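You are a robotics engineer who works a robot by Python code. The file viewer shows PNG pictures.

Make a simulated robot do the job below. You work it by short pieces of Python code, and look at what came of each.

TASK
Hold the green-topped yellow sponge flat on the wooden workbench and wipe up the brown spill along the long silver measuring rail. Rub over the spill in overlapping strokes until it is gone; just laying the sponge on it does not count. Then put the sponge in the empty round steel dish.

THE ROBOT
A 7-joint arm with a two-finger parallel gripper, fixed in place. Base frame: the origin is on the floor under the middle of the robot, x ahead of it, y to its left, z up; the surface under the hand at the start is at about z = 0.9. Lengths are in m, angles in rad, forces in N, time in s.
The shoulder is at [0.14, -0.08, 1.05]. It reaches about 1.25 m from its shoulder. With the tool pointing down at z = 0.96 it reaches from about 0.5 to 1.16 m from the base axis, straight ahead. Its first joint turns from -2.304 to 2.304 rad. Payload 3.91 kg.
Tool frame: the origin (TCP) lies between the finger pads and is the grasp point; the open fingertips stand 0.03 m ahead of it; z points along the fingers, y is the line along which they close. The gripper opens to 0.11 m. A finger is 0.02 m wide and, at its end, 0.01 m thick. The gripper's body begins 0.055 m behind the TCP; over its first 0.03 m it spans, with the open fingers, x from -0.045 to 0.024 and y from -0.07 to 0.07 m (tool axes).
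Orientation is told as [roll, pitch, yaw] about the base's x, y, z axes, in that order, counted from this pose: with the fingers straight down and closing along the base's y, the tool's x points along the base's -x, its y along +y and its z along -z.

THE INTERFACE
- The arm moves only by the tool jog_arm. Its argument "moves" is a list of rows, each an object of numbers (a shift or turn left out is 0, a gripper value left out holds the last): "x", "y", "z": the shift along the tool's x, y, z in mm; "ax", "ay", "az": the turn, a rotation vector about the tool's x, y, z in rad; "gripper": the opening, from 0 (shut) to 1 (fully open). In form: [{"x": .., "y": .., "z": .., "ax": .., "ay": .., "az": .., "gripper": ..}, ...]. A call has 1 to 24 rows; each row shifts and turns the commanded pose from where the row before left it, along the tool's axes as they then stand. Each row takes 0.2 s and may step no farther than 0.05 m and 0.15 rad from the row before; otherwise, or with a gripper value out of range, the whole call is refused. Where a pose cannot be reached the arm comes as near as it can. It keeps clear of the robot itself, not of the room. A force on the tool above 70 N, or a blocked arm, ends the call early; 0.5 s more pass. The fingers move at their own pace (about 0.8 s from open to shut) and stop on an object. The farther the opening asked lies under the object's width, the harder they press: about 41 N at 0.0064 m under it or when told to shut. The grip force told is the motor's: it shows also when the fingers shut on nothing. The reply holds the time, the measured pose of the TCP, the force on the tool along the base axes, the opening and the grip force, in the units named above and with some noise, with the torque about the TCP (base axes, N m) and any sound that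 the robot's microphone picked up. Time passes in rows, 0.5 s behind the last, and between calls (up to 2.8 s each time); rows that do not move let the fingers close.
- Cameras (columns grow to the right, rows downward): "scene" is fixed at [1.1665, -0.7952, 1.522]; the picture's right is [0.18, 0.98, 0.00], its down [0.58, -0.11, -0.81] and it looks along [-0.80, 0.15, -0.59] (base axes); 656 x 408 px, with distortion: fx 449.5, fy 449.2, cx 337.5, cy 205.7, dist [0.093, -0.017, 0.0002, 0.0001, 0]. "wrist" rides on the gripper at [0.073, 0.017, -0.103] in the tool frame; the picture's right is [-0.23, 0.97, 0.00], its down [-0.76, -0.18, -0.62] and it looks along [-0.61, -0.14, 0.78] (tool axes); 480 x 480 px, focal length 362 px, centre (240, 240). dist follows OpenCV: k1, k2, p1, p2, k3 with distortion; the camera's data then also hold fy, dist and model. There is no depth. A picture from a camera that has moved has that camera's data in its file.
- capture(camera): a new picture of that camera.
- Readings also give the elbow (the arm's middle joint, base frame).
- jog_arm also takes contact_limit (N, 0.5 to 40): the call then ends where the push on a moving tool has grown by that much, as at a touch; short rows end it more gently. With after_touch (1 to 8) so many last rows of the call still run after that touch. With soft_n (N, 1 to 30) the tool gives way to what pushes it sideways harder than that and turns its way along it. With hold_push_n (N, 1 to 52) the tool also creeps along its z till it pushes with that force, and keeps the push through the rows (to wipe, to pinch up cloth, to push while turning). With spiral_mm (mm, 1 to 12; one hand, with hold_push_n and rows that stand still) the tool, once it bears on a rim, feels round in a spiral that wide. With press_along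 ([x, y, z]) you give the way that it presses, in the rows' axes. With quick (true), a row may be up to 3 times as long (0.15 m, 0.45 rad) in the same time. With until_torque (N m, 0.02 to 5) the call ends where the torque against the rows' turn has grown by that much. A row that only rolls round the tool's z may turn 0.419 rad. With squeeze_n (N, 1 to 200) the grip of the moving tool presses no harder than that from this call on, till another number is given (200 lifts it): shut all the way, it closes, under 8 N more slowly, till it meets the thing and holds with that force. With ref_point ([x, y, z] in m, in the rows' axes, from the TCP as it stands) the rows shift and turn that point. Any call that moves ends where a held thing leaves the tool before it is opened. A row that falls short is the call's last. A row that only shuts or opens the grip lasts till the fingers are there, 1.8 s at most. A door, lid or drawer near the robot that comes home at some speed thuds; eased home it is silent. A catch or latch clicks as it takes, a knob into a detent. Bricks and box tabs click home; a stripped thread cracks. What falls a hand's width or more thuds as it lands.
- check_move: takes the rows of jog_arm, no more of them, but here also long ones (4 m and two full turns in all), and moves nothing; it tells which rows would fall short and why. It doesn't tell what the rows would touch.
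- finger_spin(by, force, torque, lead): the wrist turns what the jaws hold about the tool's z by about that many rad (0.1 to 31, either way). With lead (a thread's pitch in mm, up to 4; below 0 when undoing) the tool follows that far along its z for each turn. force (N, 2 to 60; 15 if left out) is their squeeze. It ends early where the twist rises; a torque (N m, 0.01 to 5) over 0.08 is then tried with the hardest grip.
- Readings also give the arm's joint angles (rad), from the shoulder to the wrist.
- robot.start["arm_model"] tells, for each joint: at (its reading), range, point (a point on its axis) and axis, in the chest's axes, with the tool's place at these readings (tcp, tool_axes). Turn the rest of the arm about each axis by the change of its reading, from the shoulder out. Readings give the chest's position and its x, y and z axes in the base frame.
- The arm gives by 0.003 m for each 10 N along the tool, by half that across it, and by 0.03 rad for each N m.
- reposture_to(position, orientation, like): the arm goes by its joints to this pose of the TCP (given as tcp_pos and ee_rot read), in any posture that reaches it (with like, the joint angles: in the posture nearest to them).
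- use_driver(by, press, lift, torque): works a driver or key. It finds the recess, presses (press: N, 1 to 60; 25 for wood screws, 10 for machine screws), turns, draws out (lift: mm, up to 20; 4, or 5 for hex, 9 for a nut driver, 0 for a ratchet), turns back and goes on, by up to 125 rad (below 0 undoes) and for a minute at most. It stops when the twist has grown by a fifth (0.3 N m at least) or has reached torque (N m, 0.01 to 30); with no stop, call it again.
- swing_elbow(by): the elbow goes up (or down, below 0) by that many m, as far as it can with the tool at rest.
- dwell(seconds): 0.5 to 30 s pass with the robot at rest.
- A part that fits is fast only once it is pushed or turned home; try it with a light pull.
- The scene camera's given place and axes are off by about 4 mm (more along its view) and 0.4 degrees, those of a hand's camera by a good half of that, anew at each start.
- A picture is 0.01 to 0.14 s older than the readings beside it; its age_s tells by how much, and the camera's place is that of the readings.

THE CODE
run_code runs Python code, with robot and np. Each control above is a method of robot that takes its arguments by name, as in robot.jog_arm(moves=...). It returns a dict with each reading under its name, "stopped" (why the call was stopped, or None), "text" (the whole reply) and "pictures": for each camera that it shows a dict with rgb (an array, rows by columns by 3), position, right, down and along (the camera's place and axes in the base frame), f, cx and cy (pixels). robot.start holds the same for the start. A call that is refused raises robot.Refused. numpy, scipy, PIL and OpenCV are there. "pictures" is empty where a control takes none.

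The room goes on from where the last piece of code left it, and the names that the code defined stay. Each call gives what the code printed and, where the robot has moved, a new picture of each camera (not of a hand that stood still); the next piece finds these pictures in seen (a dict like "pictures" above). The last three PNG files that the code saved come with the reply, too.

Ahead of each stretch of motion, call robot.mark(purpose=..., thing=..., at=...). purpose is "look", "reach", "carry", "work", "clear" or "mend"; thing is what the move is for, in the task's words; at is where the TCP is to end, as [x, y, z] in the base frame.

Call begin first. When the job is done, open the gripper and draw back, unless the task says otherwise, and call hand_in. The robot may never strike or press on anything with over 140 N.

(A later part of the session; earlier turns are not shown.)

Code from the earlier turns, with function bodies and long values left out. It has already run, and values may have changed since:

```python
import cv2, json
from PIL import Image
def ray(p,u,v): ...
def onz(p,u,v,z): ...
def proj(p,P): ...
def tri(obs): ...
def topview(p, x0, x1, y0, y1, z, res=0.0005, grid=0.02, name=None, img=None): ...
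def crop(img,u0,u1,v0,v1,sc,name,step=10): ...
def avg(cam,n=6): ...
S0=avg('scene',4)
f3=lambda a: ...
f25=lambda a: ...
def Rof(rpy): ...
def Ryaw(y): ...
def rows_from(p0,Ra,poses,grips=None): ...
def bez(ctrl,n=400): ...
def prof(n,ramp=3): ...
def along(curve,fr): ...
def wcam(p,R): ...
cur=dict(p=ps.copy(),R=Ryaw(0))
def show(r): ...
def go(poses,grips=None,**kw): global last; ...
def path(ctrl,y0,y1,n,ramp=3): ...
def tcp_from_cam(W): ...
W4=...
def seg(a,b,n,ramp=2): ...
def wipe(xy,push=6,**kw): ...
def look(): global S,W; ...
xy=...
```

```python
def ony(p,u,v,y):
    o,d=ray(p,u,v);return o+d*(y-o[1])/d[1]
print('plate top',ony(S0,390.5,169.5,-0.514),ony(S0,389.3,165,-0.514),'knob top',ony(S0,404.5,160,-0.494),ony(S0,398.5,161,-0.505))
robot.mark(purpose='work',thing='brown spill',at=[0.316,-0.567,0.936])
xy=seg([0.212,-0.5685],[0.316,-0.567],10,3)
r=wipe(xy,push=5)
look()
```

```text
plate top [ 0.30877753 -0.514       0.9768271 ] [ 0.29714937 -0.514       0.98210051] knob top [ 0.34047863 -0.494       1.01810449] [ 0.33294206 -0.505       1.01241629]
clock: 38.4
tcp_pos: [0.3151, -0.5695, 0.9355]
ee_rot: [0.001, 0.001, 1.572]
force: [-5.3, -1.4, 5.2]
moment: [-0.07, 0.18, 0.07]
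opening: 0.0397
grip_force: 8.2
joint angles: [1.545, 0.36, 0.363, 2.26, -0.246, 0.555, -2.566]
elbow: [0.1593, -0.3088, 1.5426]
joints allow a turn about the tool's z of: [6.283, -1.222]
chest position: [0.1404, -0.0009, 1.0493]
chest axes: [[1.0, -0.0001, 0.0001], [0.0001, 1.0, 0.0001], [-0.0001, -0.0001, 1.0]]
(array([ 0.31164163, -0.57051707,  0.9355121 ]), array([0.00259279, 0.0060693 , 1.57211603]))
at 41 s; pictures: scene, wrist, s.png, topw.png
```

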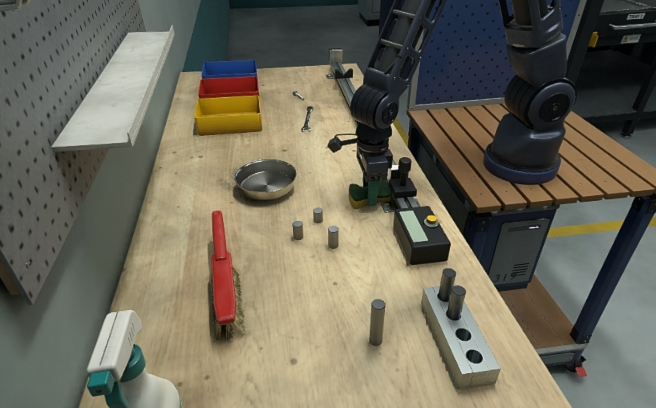

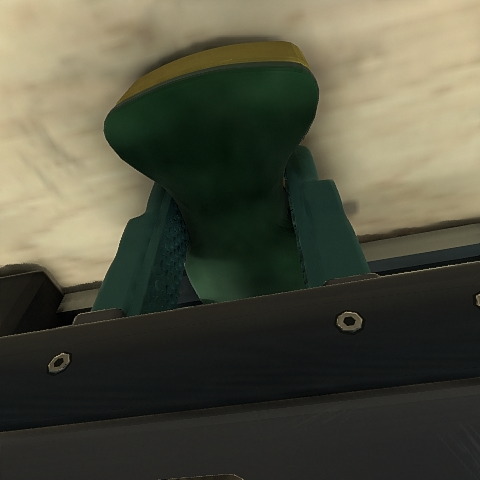

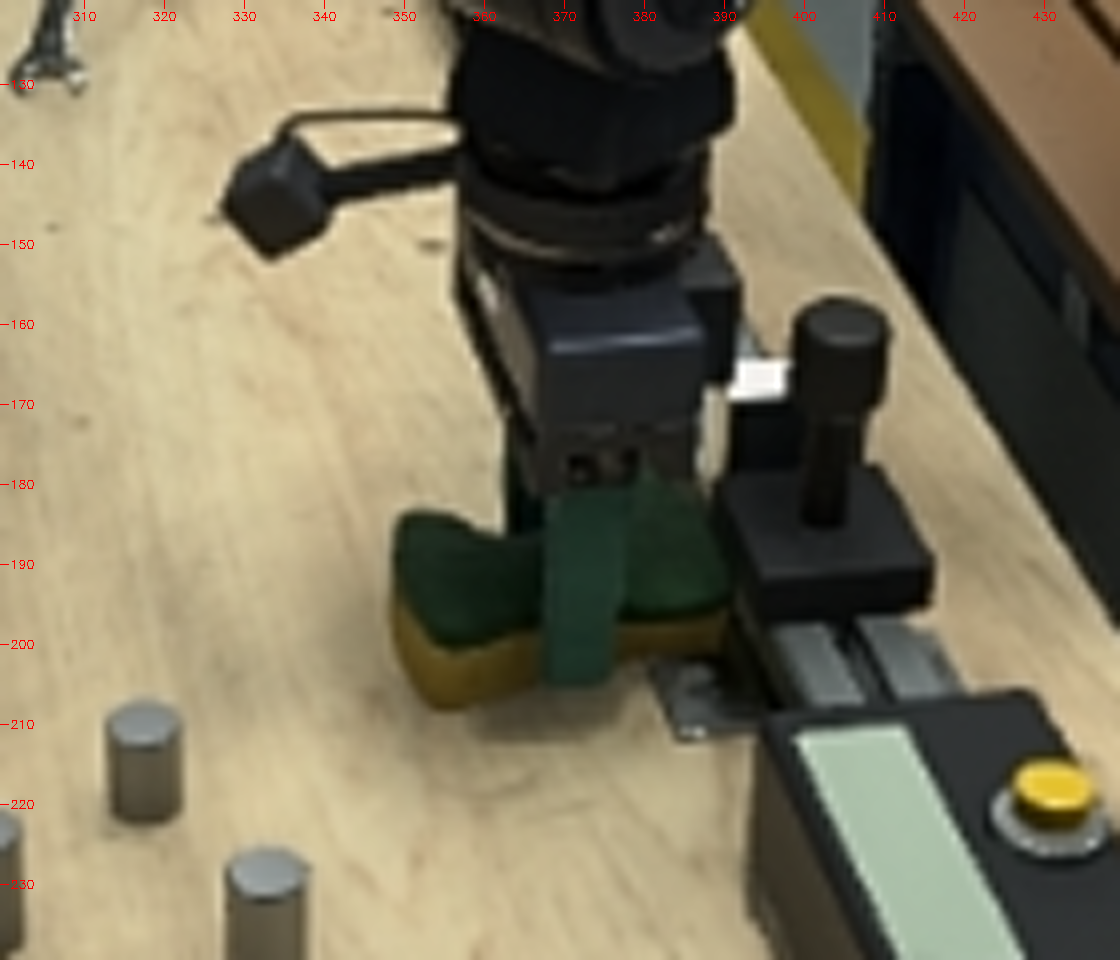

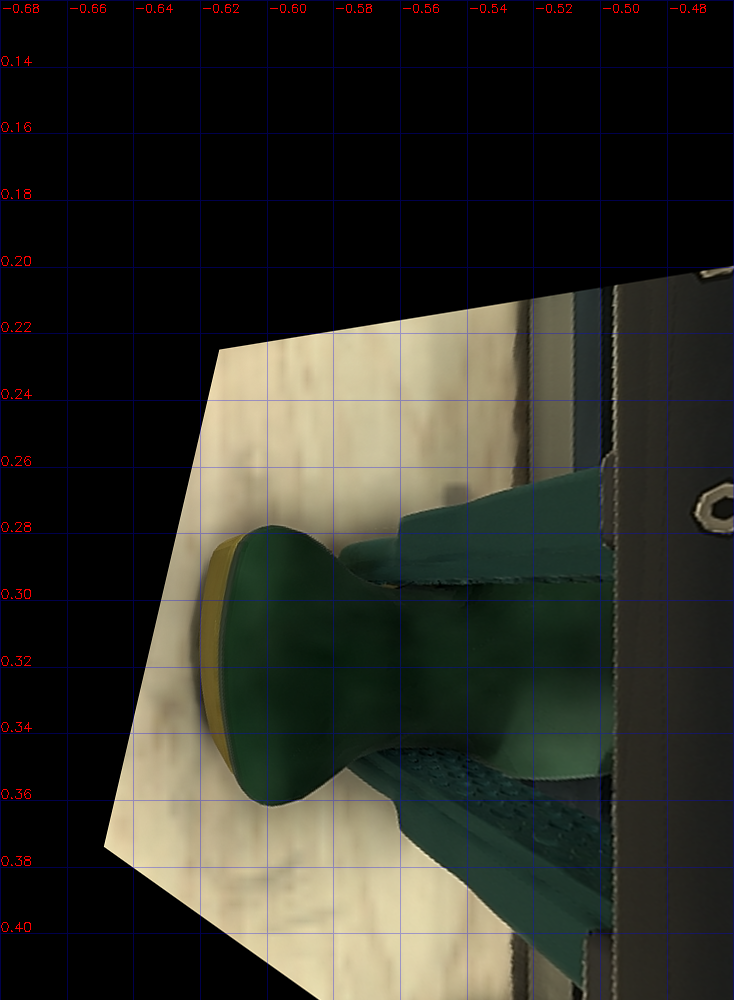

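```python
robot.mark(purpose='work',thing='brown spill',at=[0.215,-0.58,0.936])
xy=[[0.318,-0.5645],[0.319,-0.5635],[0.319,-0.570],[0.319,-0.577],[0.319,-0.570],[0.319,-0.5635],[0.319,-0.566],[0.319,-0.576],[0.319,-0.587],[0.322,-0.595],[0.331,-0.595],[0.341,-0.594],[0.346,-0.5935]]
xy+=[q[:2] for q in along(bez([[0.346,-0.5935,0],[0.29,-0.593,0],[0.28,-0.58,0],[0.215,-0.58,0]]),prof(11,3))]
r=wipe(xy,push=5)
look()
crop(W['rgb'],0,140,220,350,8,'w.png')
```

```text
clock: 46.5
tcp_pos: [0.2156, -0.5801, 0.9361]
ee_rot: [-0.006, -0.002, 1.572]
force: [2.5, 0.4, 5.2]
moment: [0.01, -0.15, 0.02]
opening: 0.0396
grip_force: 8.1
joint angles: [1.737, 0.342, 0.354, 2.286, -0.216, 0.541, -2.787]
elbow: [0.1184, -0.2999, 1.545]
joints allow a turn about the tool's z of: [6.283, -0.698]
chest position: [0.1405, -0.0008, 1.0493]
chest axes: [[1.0, -0.0001, 0.0], [0.0001, 1.0, 0.0], [0.0, 0.0, 1.0]]
(array([ 0.21396446, -0.58225613,  0.93565149]), array([-0.00603781,  0.00312183,  1.57329083]))
at 49 s; pictures: scene, wrist, s.png, topw.png, w.png
```

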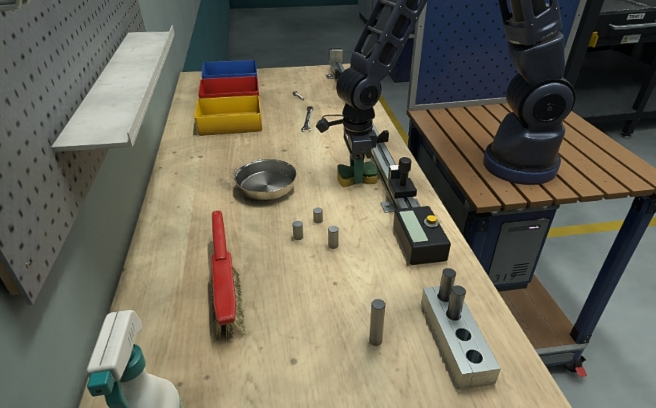

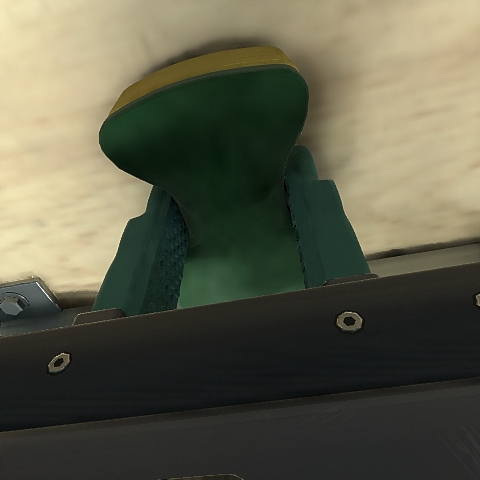

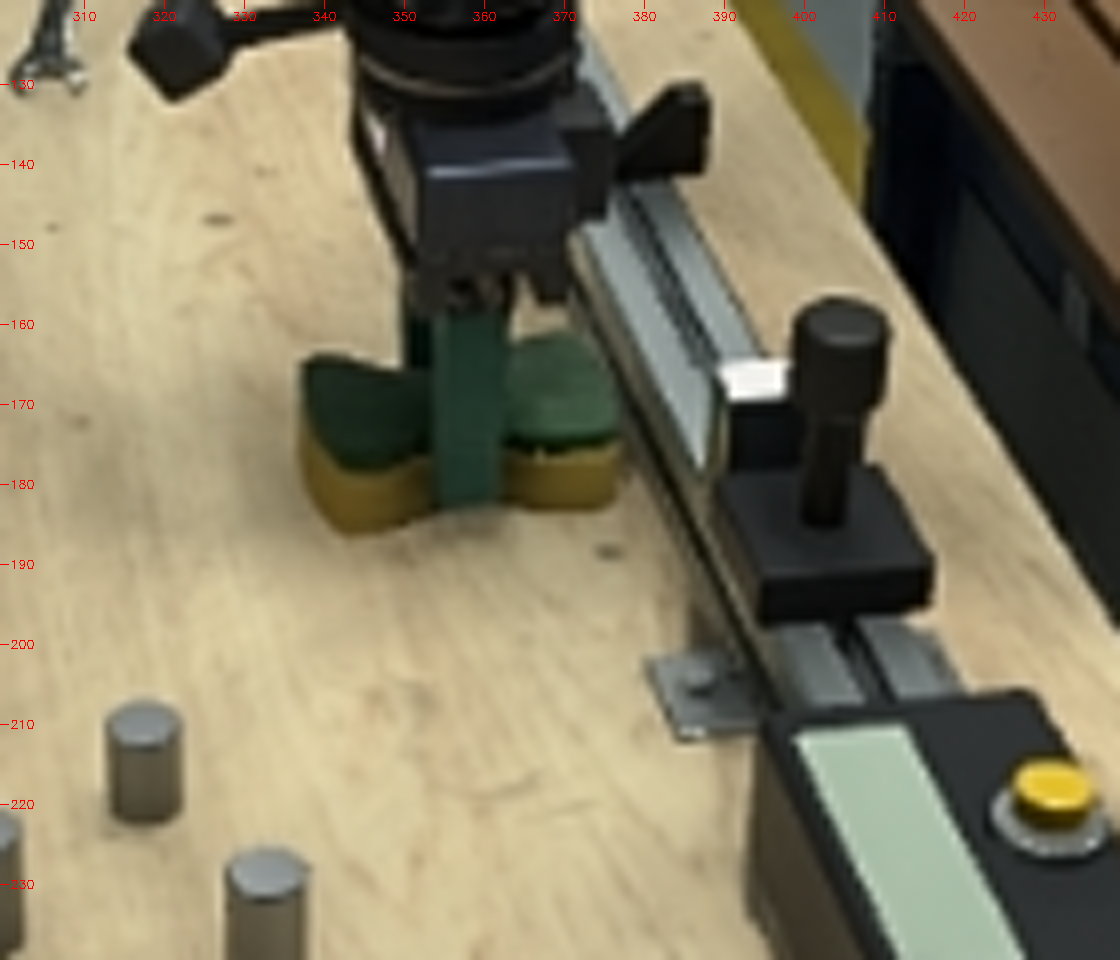

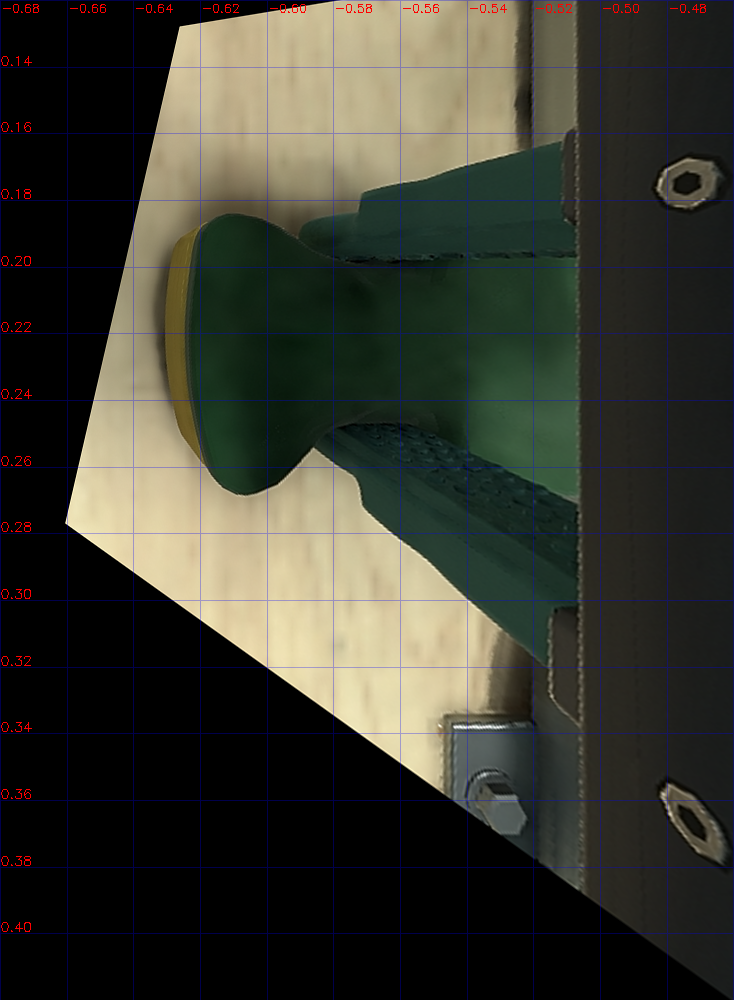

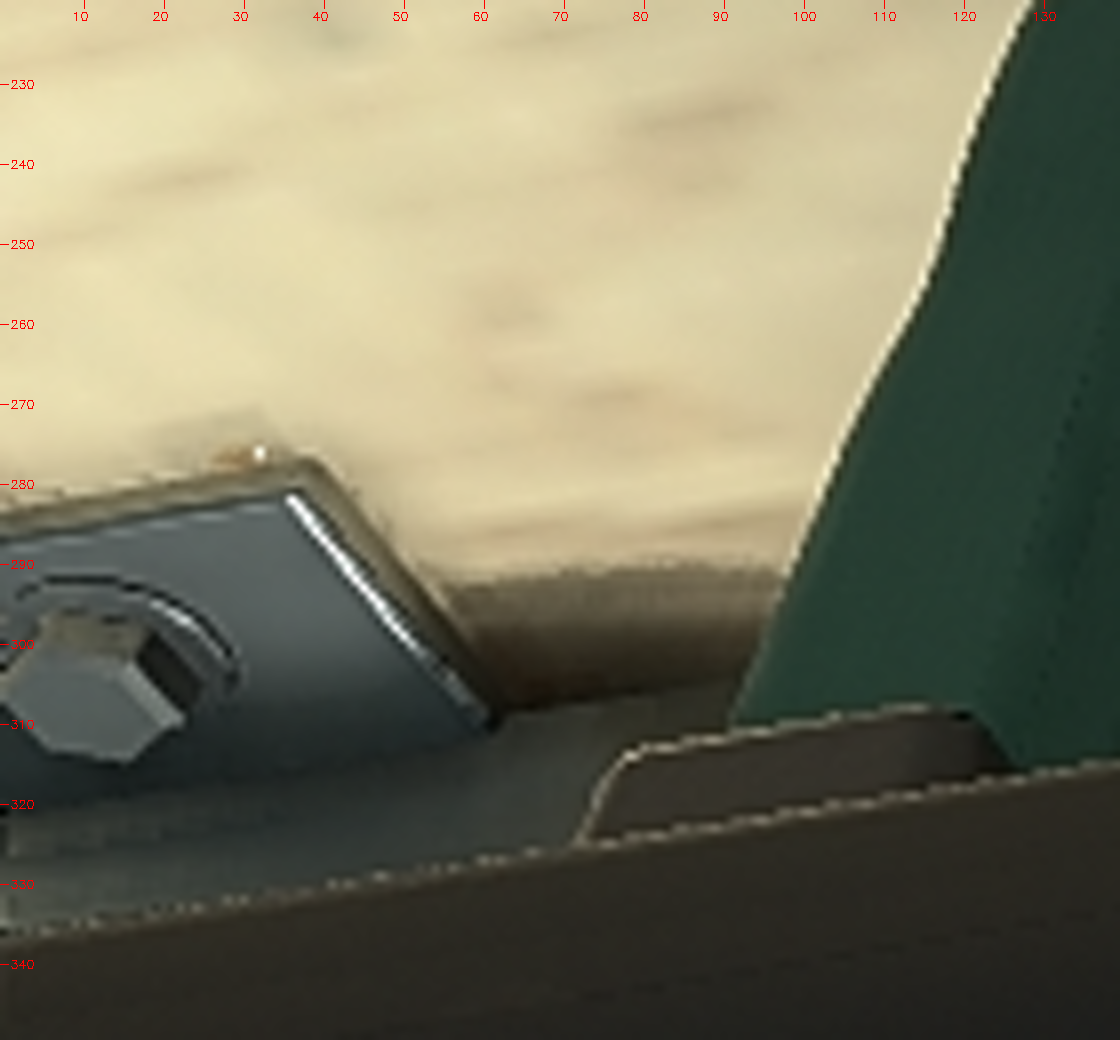

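```python
Wa=avg('wrist',8)
def brown(img):
    f=img.astype(float)+4
    return (f[...,0]-f[...,2])/(f[...,0]+f[...,2]), (f[...,0]-f[...,1])/(f[...,0]+f[...,1])
def enh(Wa,name,box=(0.29,0.38,-0.58,-0.51)):
    t=topview(Wa,*box,0.9,res=0.000125,grid=0)
    g=(255*(t/255.)**0.5).astype(np.uint8)
    a,b=brown(t)
    h=cv2.applyColorMap(np.clip(b*255/0.25,0,255).astype(np.uint8),cv2.COLORMAP_JET)[...,::-1]
    Image.fromarray(np.hstack([g,h])).save(name)
enh(Wa,'e.png');enh(W4,'e0.png')
```

```text
at 54 s; pictures: e.png, e0.png
```

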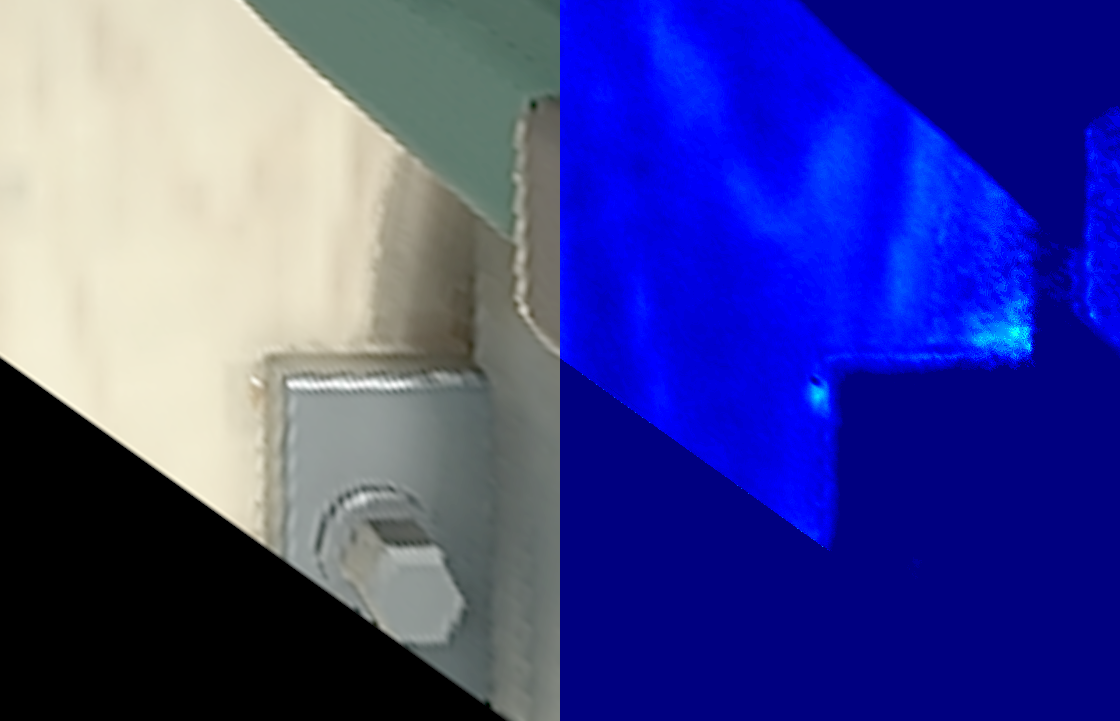

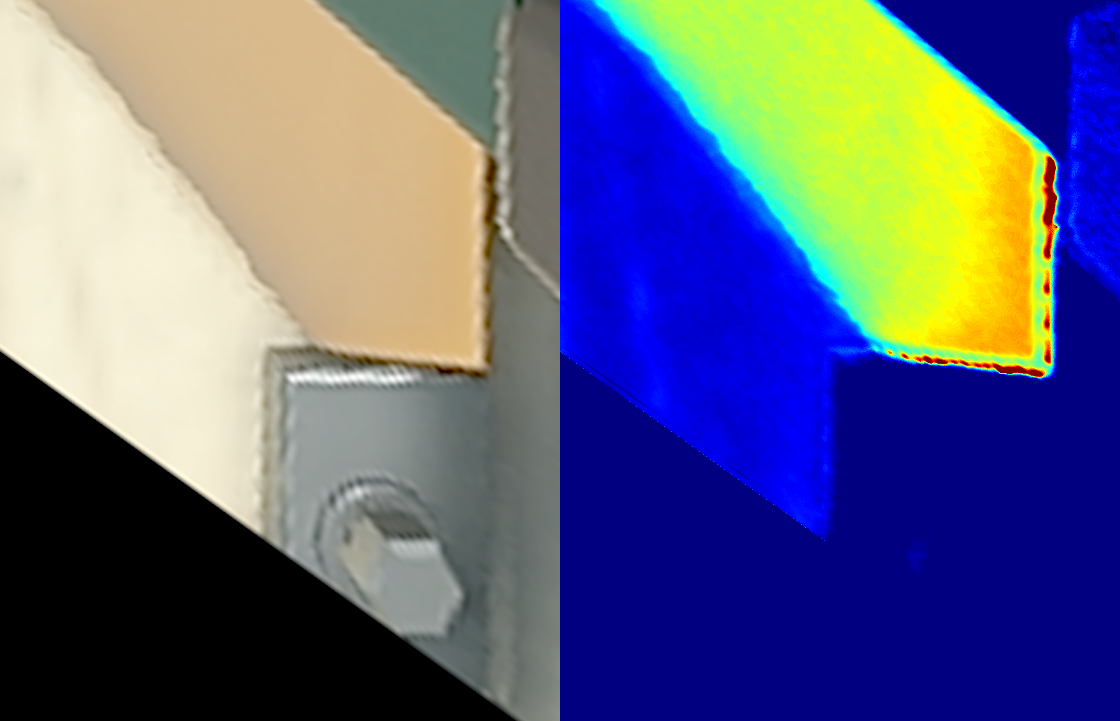

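```python
robot.mark(purpose='work',thing='brown spill',at=[0.222,-0.59,0.936])
xy=[q[:2] for q in along(bez([[0.215,-0.58,0],[0.23,-0.565,0],[0.26,-0.565,0],[0.320,-0.5625,0]]),prof(9,2.5))]
xy+=[[0.321,-0.562],[0.321,-0.569],[0.321,-0.562],[0.312,-0.5625],[0.321,-0.562],[0.321,-0.566],[0.320,-0.578],[0.320,-0.590],[0.324,-0.596],[0.333,-0.593],[0.338,-0.588],[0.346,-0.587],[0.353,-0.587]]
r=wipe(xy,push=5)
xy=[[0.346,-0.587],[0.335,-0.587],[0.328,-0.587],[0.336,-0.587],[0.346,-0.587],[0.352,-0.587]]+seg([0.352,-0.587],[0.222,-0.59],11,3)
if r['stopped'] is None and np.linalg.norm(r['force'])<16:
    r=wipe(xy,push=5)
look()
enh(W,'e.png')
```

```text
clock: 59.5
tcp_pos: [0.3524, -0.5877, 0.9349]
ee_rot: [0.002, 0.001, 1.569]
force: [-3.7, -0.3, 5.6]
moment: [-0.04, 0.11, -0.05]
opening: 0.0397
grip_force: 8.1
joint angles: [1.48, 0.401, 0.356, 2.189, -0.251, 0.588, -2.512]
elbow: [0.1782, -0.3246, 1.5337]
joints allow a turn about the tool's z of: [6.283, -1.222]
chest position: [0.1404, -0.0009, 1.0493]
chest axes: [[1.0, -0.0001, 0.0001], [0.0001, 1.0, 0.0], [-0.0001, 0.0, 1.0]]
clock: 63.6
tcp_pos: [0.2244, -0.5904, 0.9349]
ee_rot: [-0.007, 0.0, 1.573]
force: [3.2, 0.5, 4.6]
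moment: [-0.02, -0.13, 0.0]
opening: 0.0396
grip_force: 8.1
joint angles: [1.719, 0.358, 0.349, 2.262, -0.218, 0.55, -2.777]
elbow: [0.119, -0.3059, 1.5404]
joints allow a turn about the tool's z of: [6.283, -0.698]
chest position: [0.1405, -0.0008, 1.0493]
chest axes: [[1.0, -0.0001, -0.0001], [0.0001, 1.0, 0.0], [0.0001, 0.0, 1.0]]
(array([ 0.22080875, -0.5920214 ,  0.9354804 ]), array([-0.0060122 ,  0.00419152,  1.57408912]))
at 66 s; pictures: scene, wrist, s.png, topw.png, e.png
```

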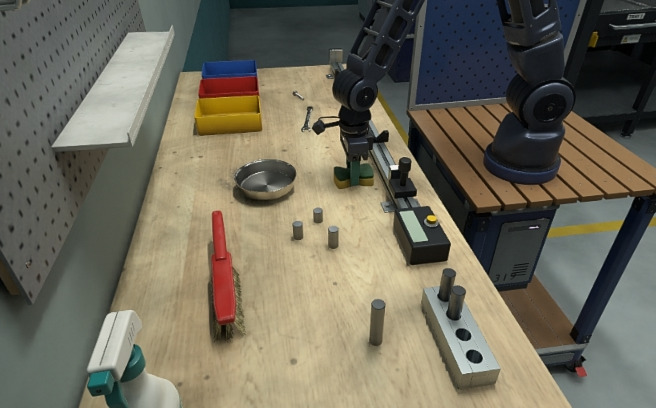

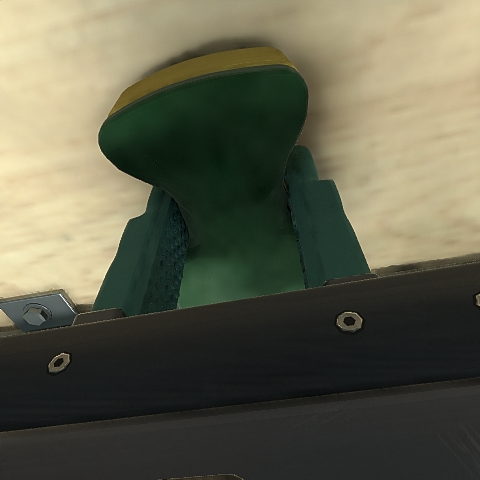

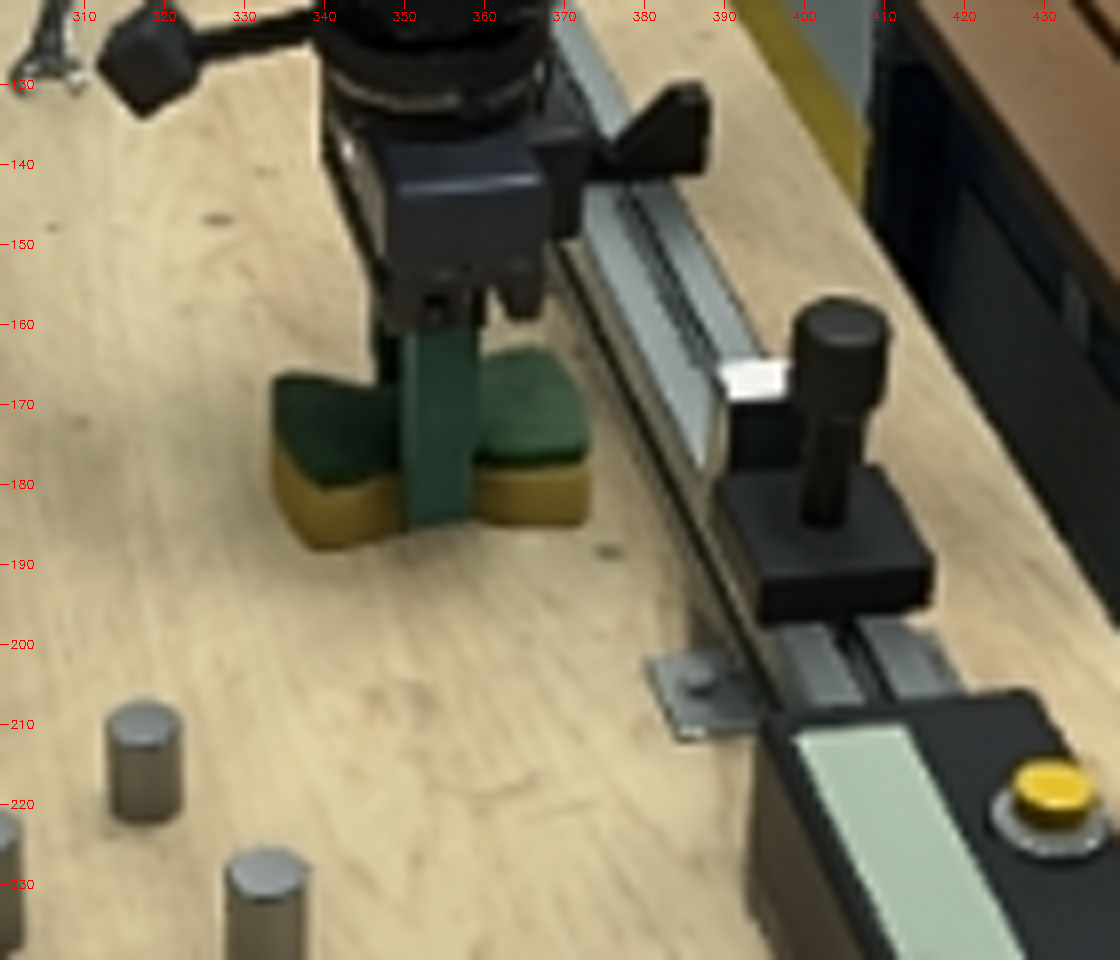

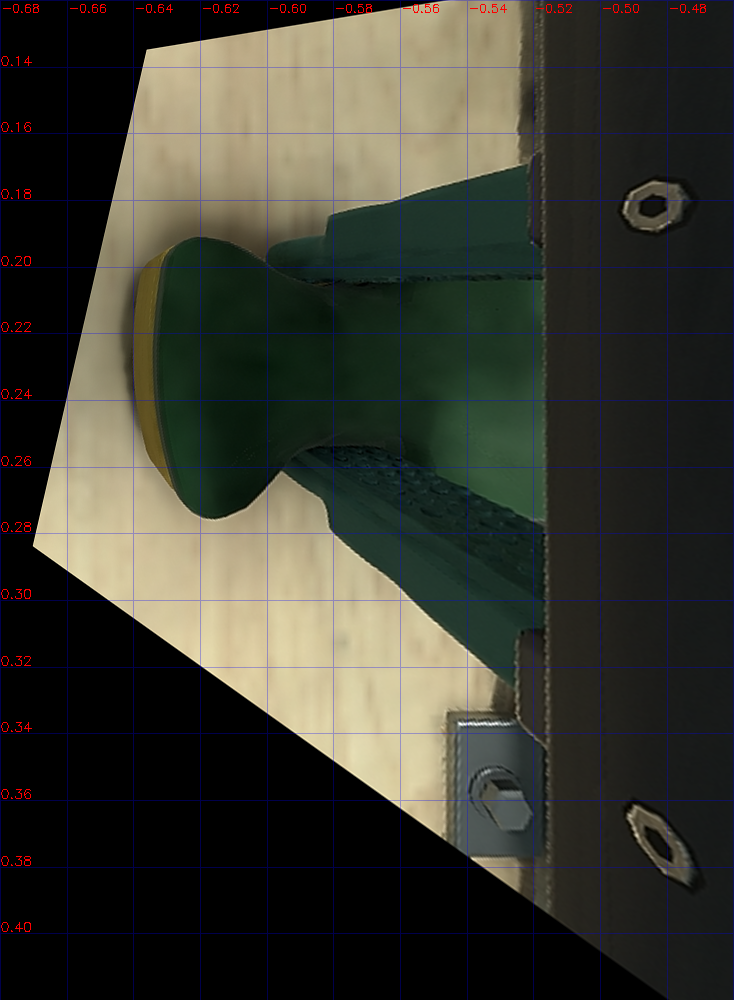

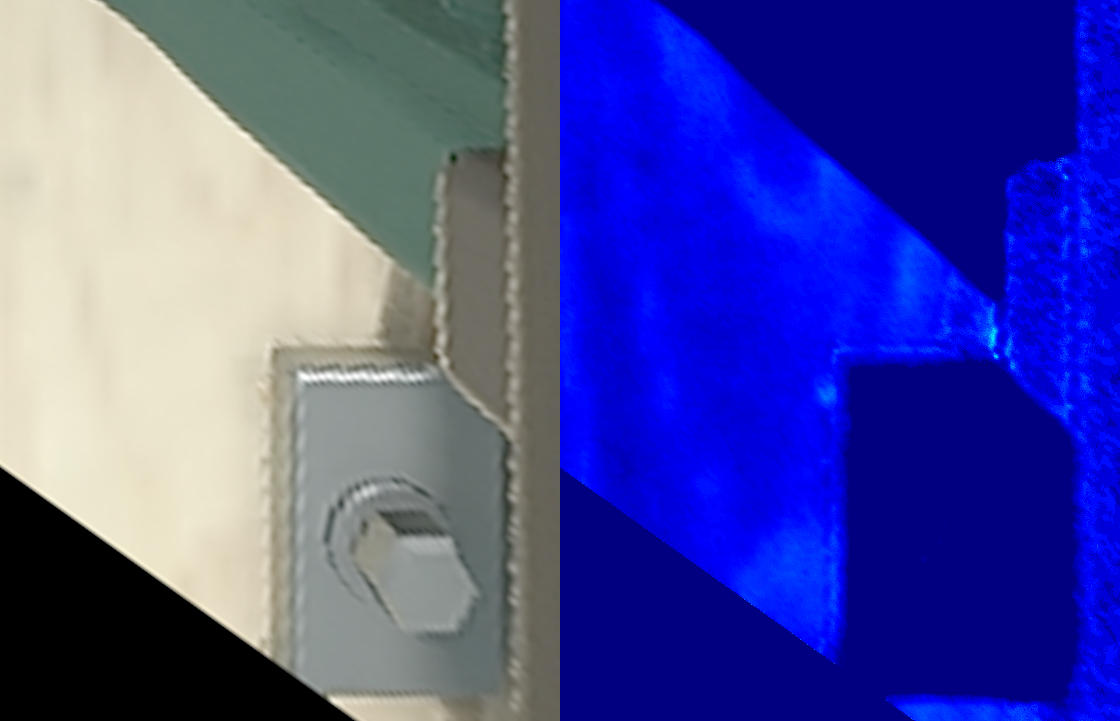

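```python
cur['p'][2]=0.932
D=[0.2225,-0.8075,0.982]
robot.mark(purpose='carry',thing='green-topped yellow sponge',at=[0.222,-0.809,0.948])
P=path([cur['p'],[0.222,-0.592,1.05],[0.2225,-0.81,1.07],D],np.pi/2,np.pi/2,12,3)
print(np.round([p for p,_ in P],3))
r=go(P)
W=avg('wrist',3);S=avg('scene',6)
print(tcp_from_cam(W))
crop(S['rgb'],220,440,110,230,6,'s.png')
topview(W,0.12,0.33,-0.91,-0.70,0.94,res=0.00025,grid=0.02,name='topw.png')
enh(S,'e.png',box=(0.14,0.39,-0.62,-0.50))
Image.open('e.png').resize((960,1000)).save('e.png')
```

```text
[[ 0.222 -0.59   0.939]
 [ 0.222 -0.594  0.957]
 [ 0.222 -0.607  0.983]
 [ 0.222 -0.629  1.005]
 [ 0.222 -0.657  1.021]
 [ 0.222 -0.687  1.032]
 [ 0.222 -0.718  1.036]
 [ 0.222 -0.75   1.035]
 [ 0.222 -0.78   1.025]
 [ 0.222 -0.801  1.006]
 [ 0.222 -0.807  0.989]
 [ 0.222 -0.808  0.982]]
clock: 69.2
tcp_pos: [0.2246, -0.8076, 0.9837]
ee_rot: [-0.003, 0.0, 1.572]
force: [-0.1, 0.5, 0.5]
moment: [0.03, -0.01, 0.0]
opening: 0.0395
grip_force: 7.1
joint angles: [1.693, 0.583, 0.319, 1.723, -0.223, 0.871, -2.85]
elbow: [0.1134, -0.4128, 1.4776]
joints allow a turn about the tool's z of: [6.283, -0.698]
chest position: [0.1405, -0.0009, 1.0493]
chest axes: [[1.0, -0.0001, 0.0], [0.0001, 1.0, 0.0001], [0.0, -0.0001, 1.0]]
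(array([ 0.22197499, -0.81027642,  0.98504798]), array([-0.00183259,  0.00271685,  1.57222218]))
at 72 s; pictures: scene, wrist, s.png, topw.png, e.png
```

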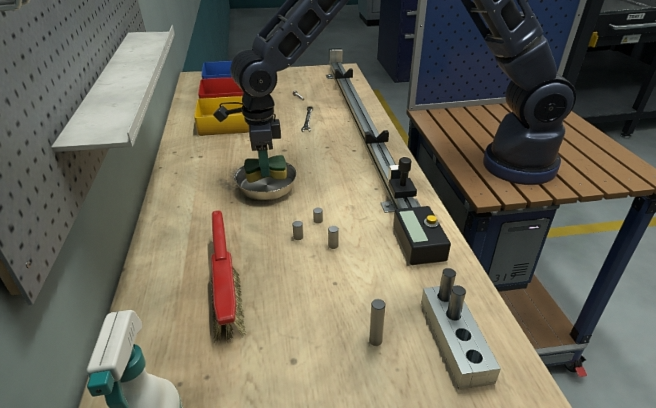

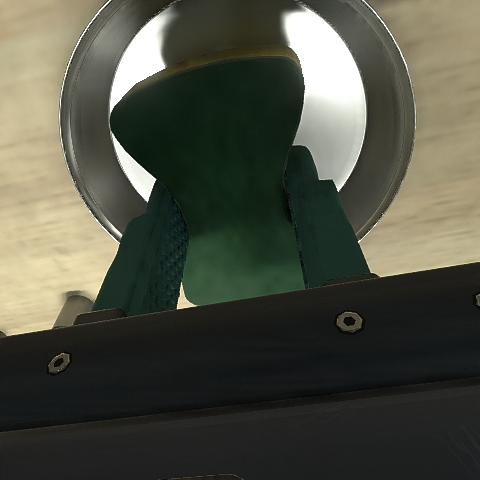

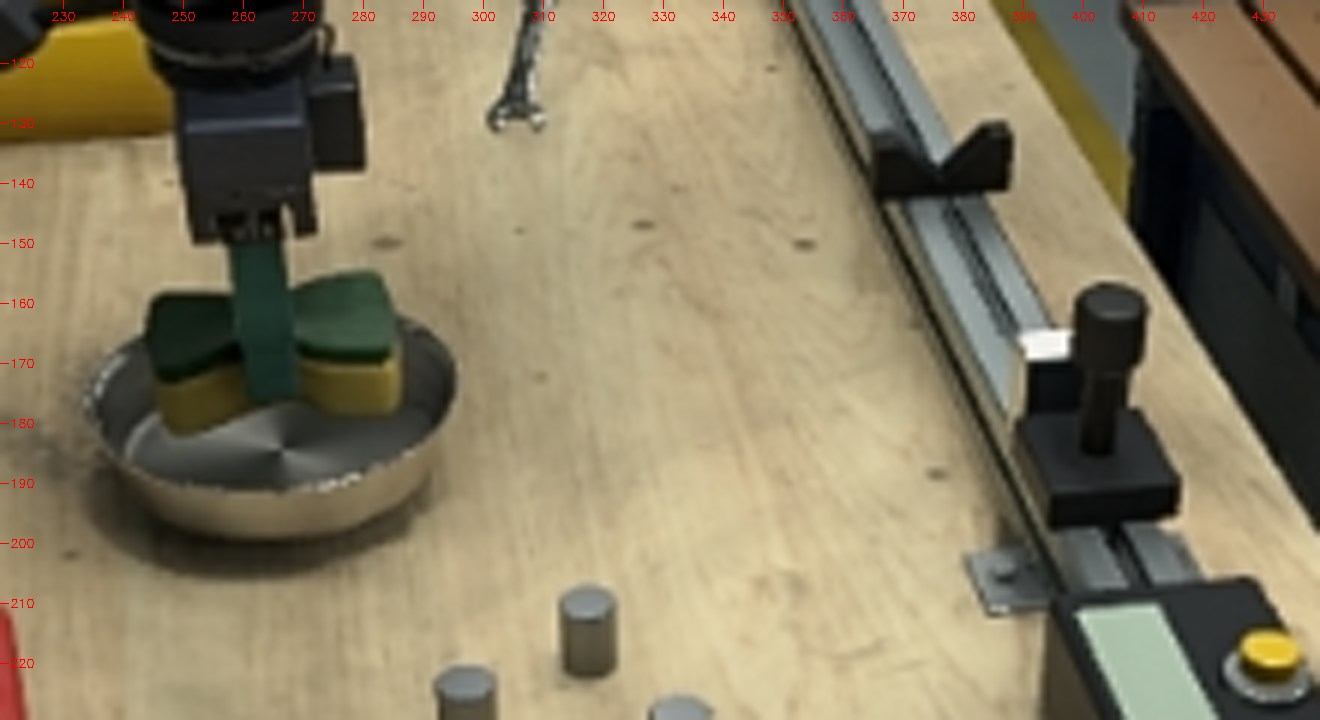

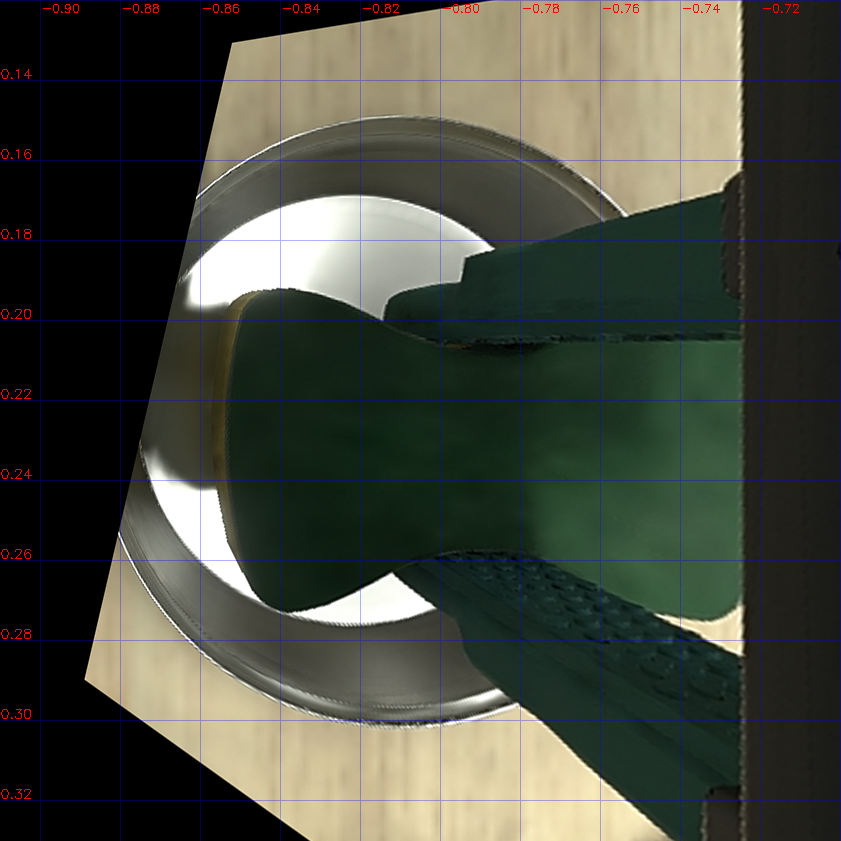

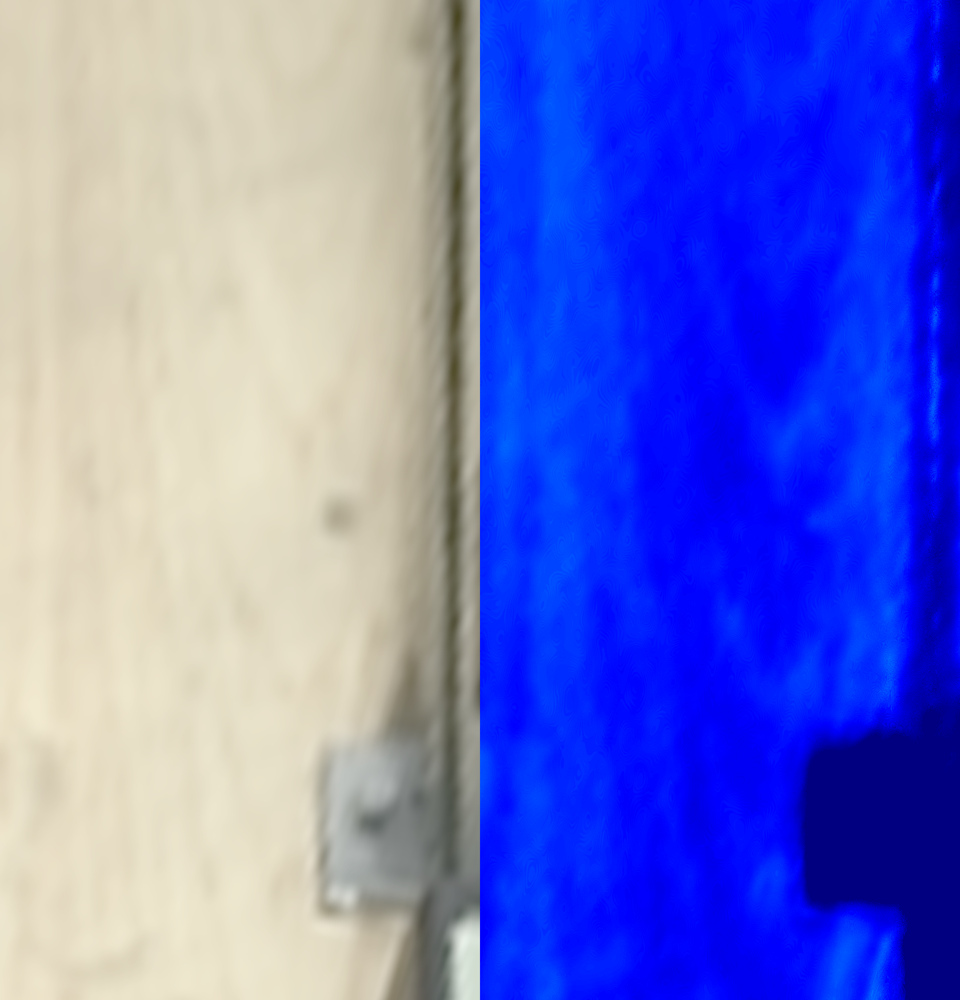

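```python
P=[(np.array([0.223,-0.8085,z]),cur['R']) for z in (0.972,0.962,0.954,0.949,0.945,0.942,0.939)]
r=go(P,contact_limit=2.5)
W=avg('wrist',2);S=avg('scene',3)
crop(S['rgb'],220,320,120,215,10,'s.png')
```

```text
clock: 77.6
tcp_pos: [0.2231, -0.8091, 0.9549]
ee_rot: [-0.003, 0.0, 1.572]
force: [-0.9, -0.6, 0.9]
moment: [-0.02, -0.01, -0.03]
opening: 0.0397
grip_force: 8.0
joint angles: [1.684, 0.618, 0.309, 1.735, -0.237, 0.826, -2.84]
elbow: [0.1137, -0.4266, 1.4685]
joints allow a turn about the tool's z of: [6.283, -0.698]
chest position: [0.1405, -0.0009, 1.0493]
chest axes: [[1.0, -0.0001, 0.0], [0.0001, 1.0, 0.0001], [0.0, -0.0001, 1.0]]
stopped in row 6: the force on the tool changed by as much as was asked; the commanded pose now lies on the row's line, as far along as the tool got
at 79 s; pictures: scene, wrist, s.png
```

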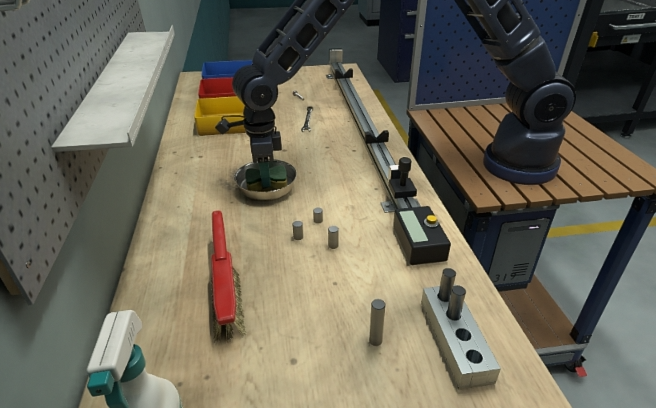

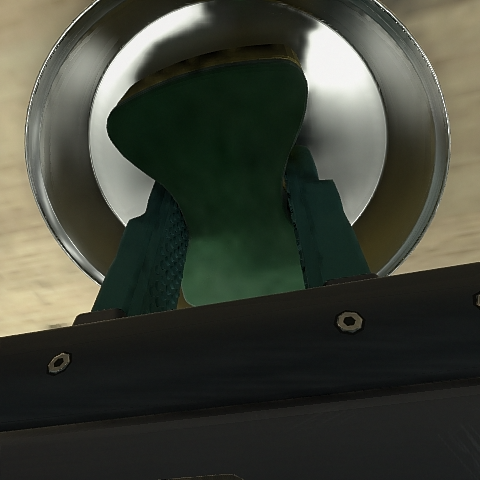

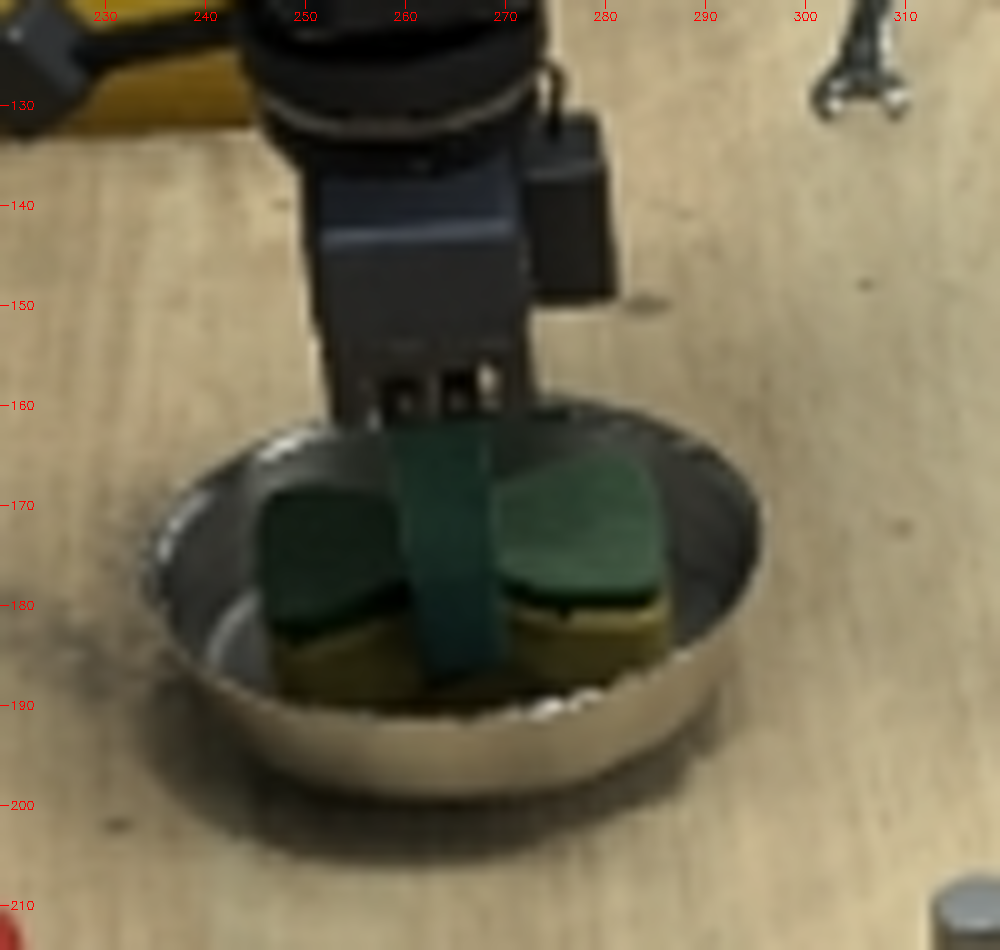

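```python
cur['p']=np.array([0.223,-0.8085,0.953])
E=[0.223,-0.775,1.14]
robot.mark(purpose='clear',thing='green-topped yellow sponge',at=E)
P=[(cur['p'].copy(),cur['R'])]+path([cur['p'],[0.223,-0.8085,1.08],E],np.pi/2,np.pi/2,8,3)
r=go(P,grips=[0.76]*5+[1.0]*4)
W=avg('wrist',4);S=avg('scene',6)
crop(S['rgb'],220,440,110,230,6,'s.png')
enh(W,'e.png',box=(0.14,0.39,-0.62,-0.50))
Image.open('e.png').resize((960,1000)).save('e.png')
d=np.abs(S['rgb'].astype(int)-S0['rgb'].astype(int)).max(2)
Image.fromarray(np.clip(d*4,0,255).astype(np.uint8)).resize((1312,816)).save('d.png')
```

```text
clock: 82.4
tcp_pos: [0.2229, -0.775, 1.1395]
ee_rot: [-0.001, 0.002, 1.57]
force: [-0.2, -0.3, -0.3]
moment: [0.0, 0.02, 0.04]
opening: 0.1102
grip_force: 0.0
joint angles: [1.726, 0.387, 0.354, 1.686, -0.147, 1.091, -2.901]
elbow: [0.1183, -0.3231, 1.5344]
joints allow a turn about the tool's z of: [6.283, -0.175]
chest position: [0.1405, -0.0009, 1.0493]
chest axes: [[1.0, -0.0001, 0.0], [0.0001, 1.0, 0.0001], [0.0, -0.0001, 1.0]]
at 86 s; pictures: scene, wrist, s.png, e.png, d.png
```

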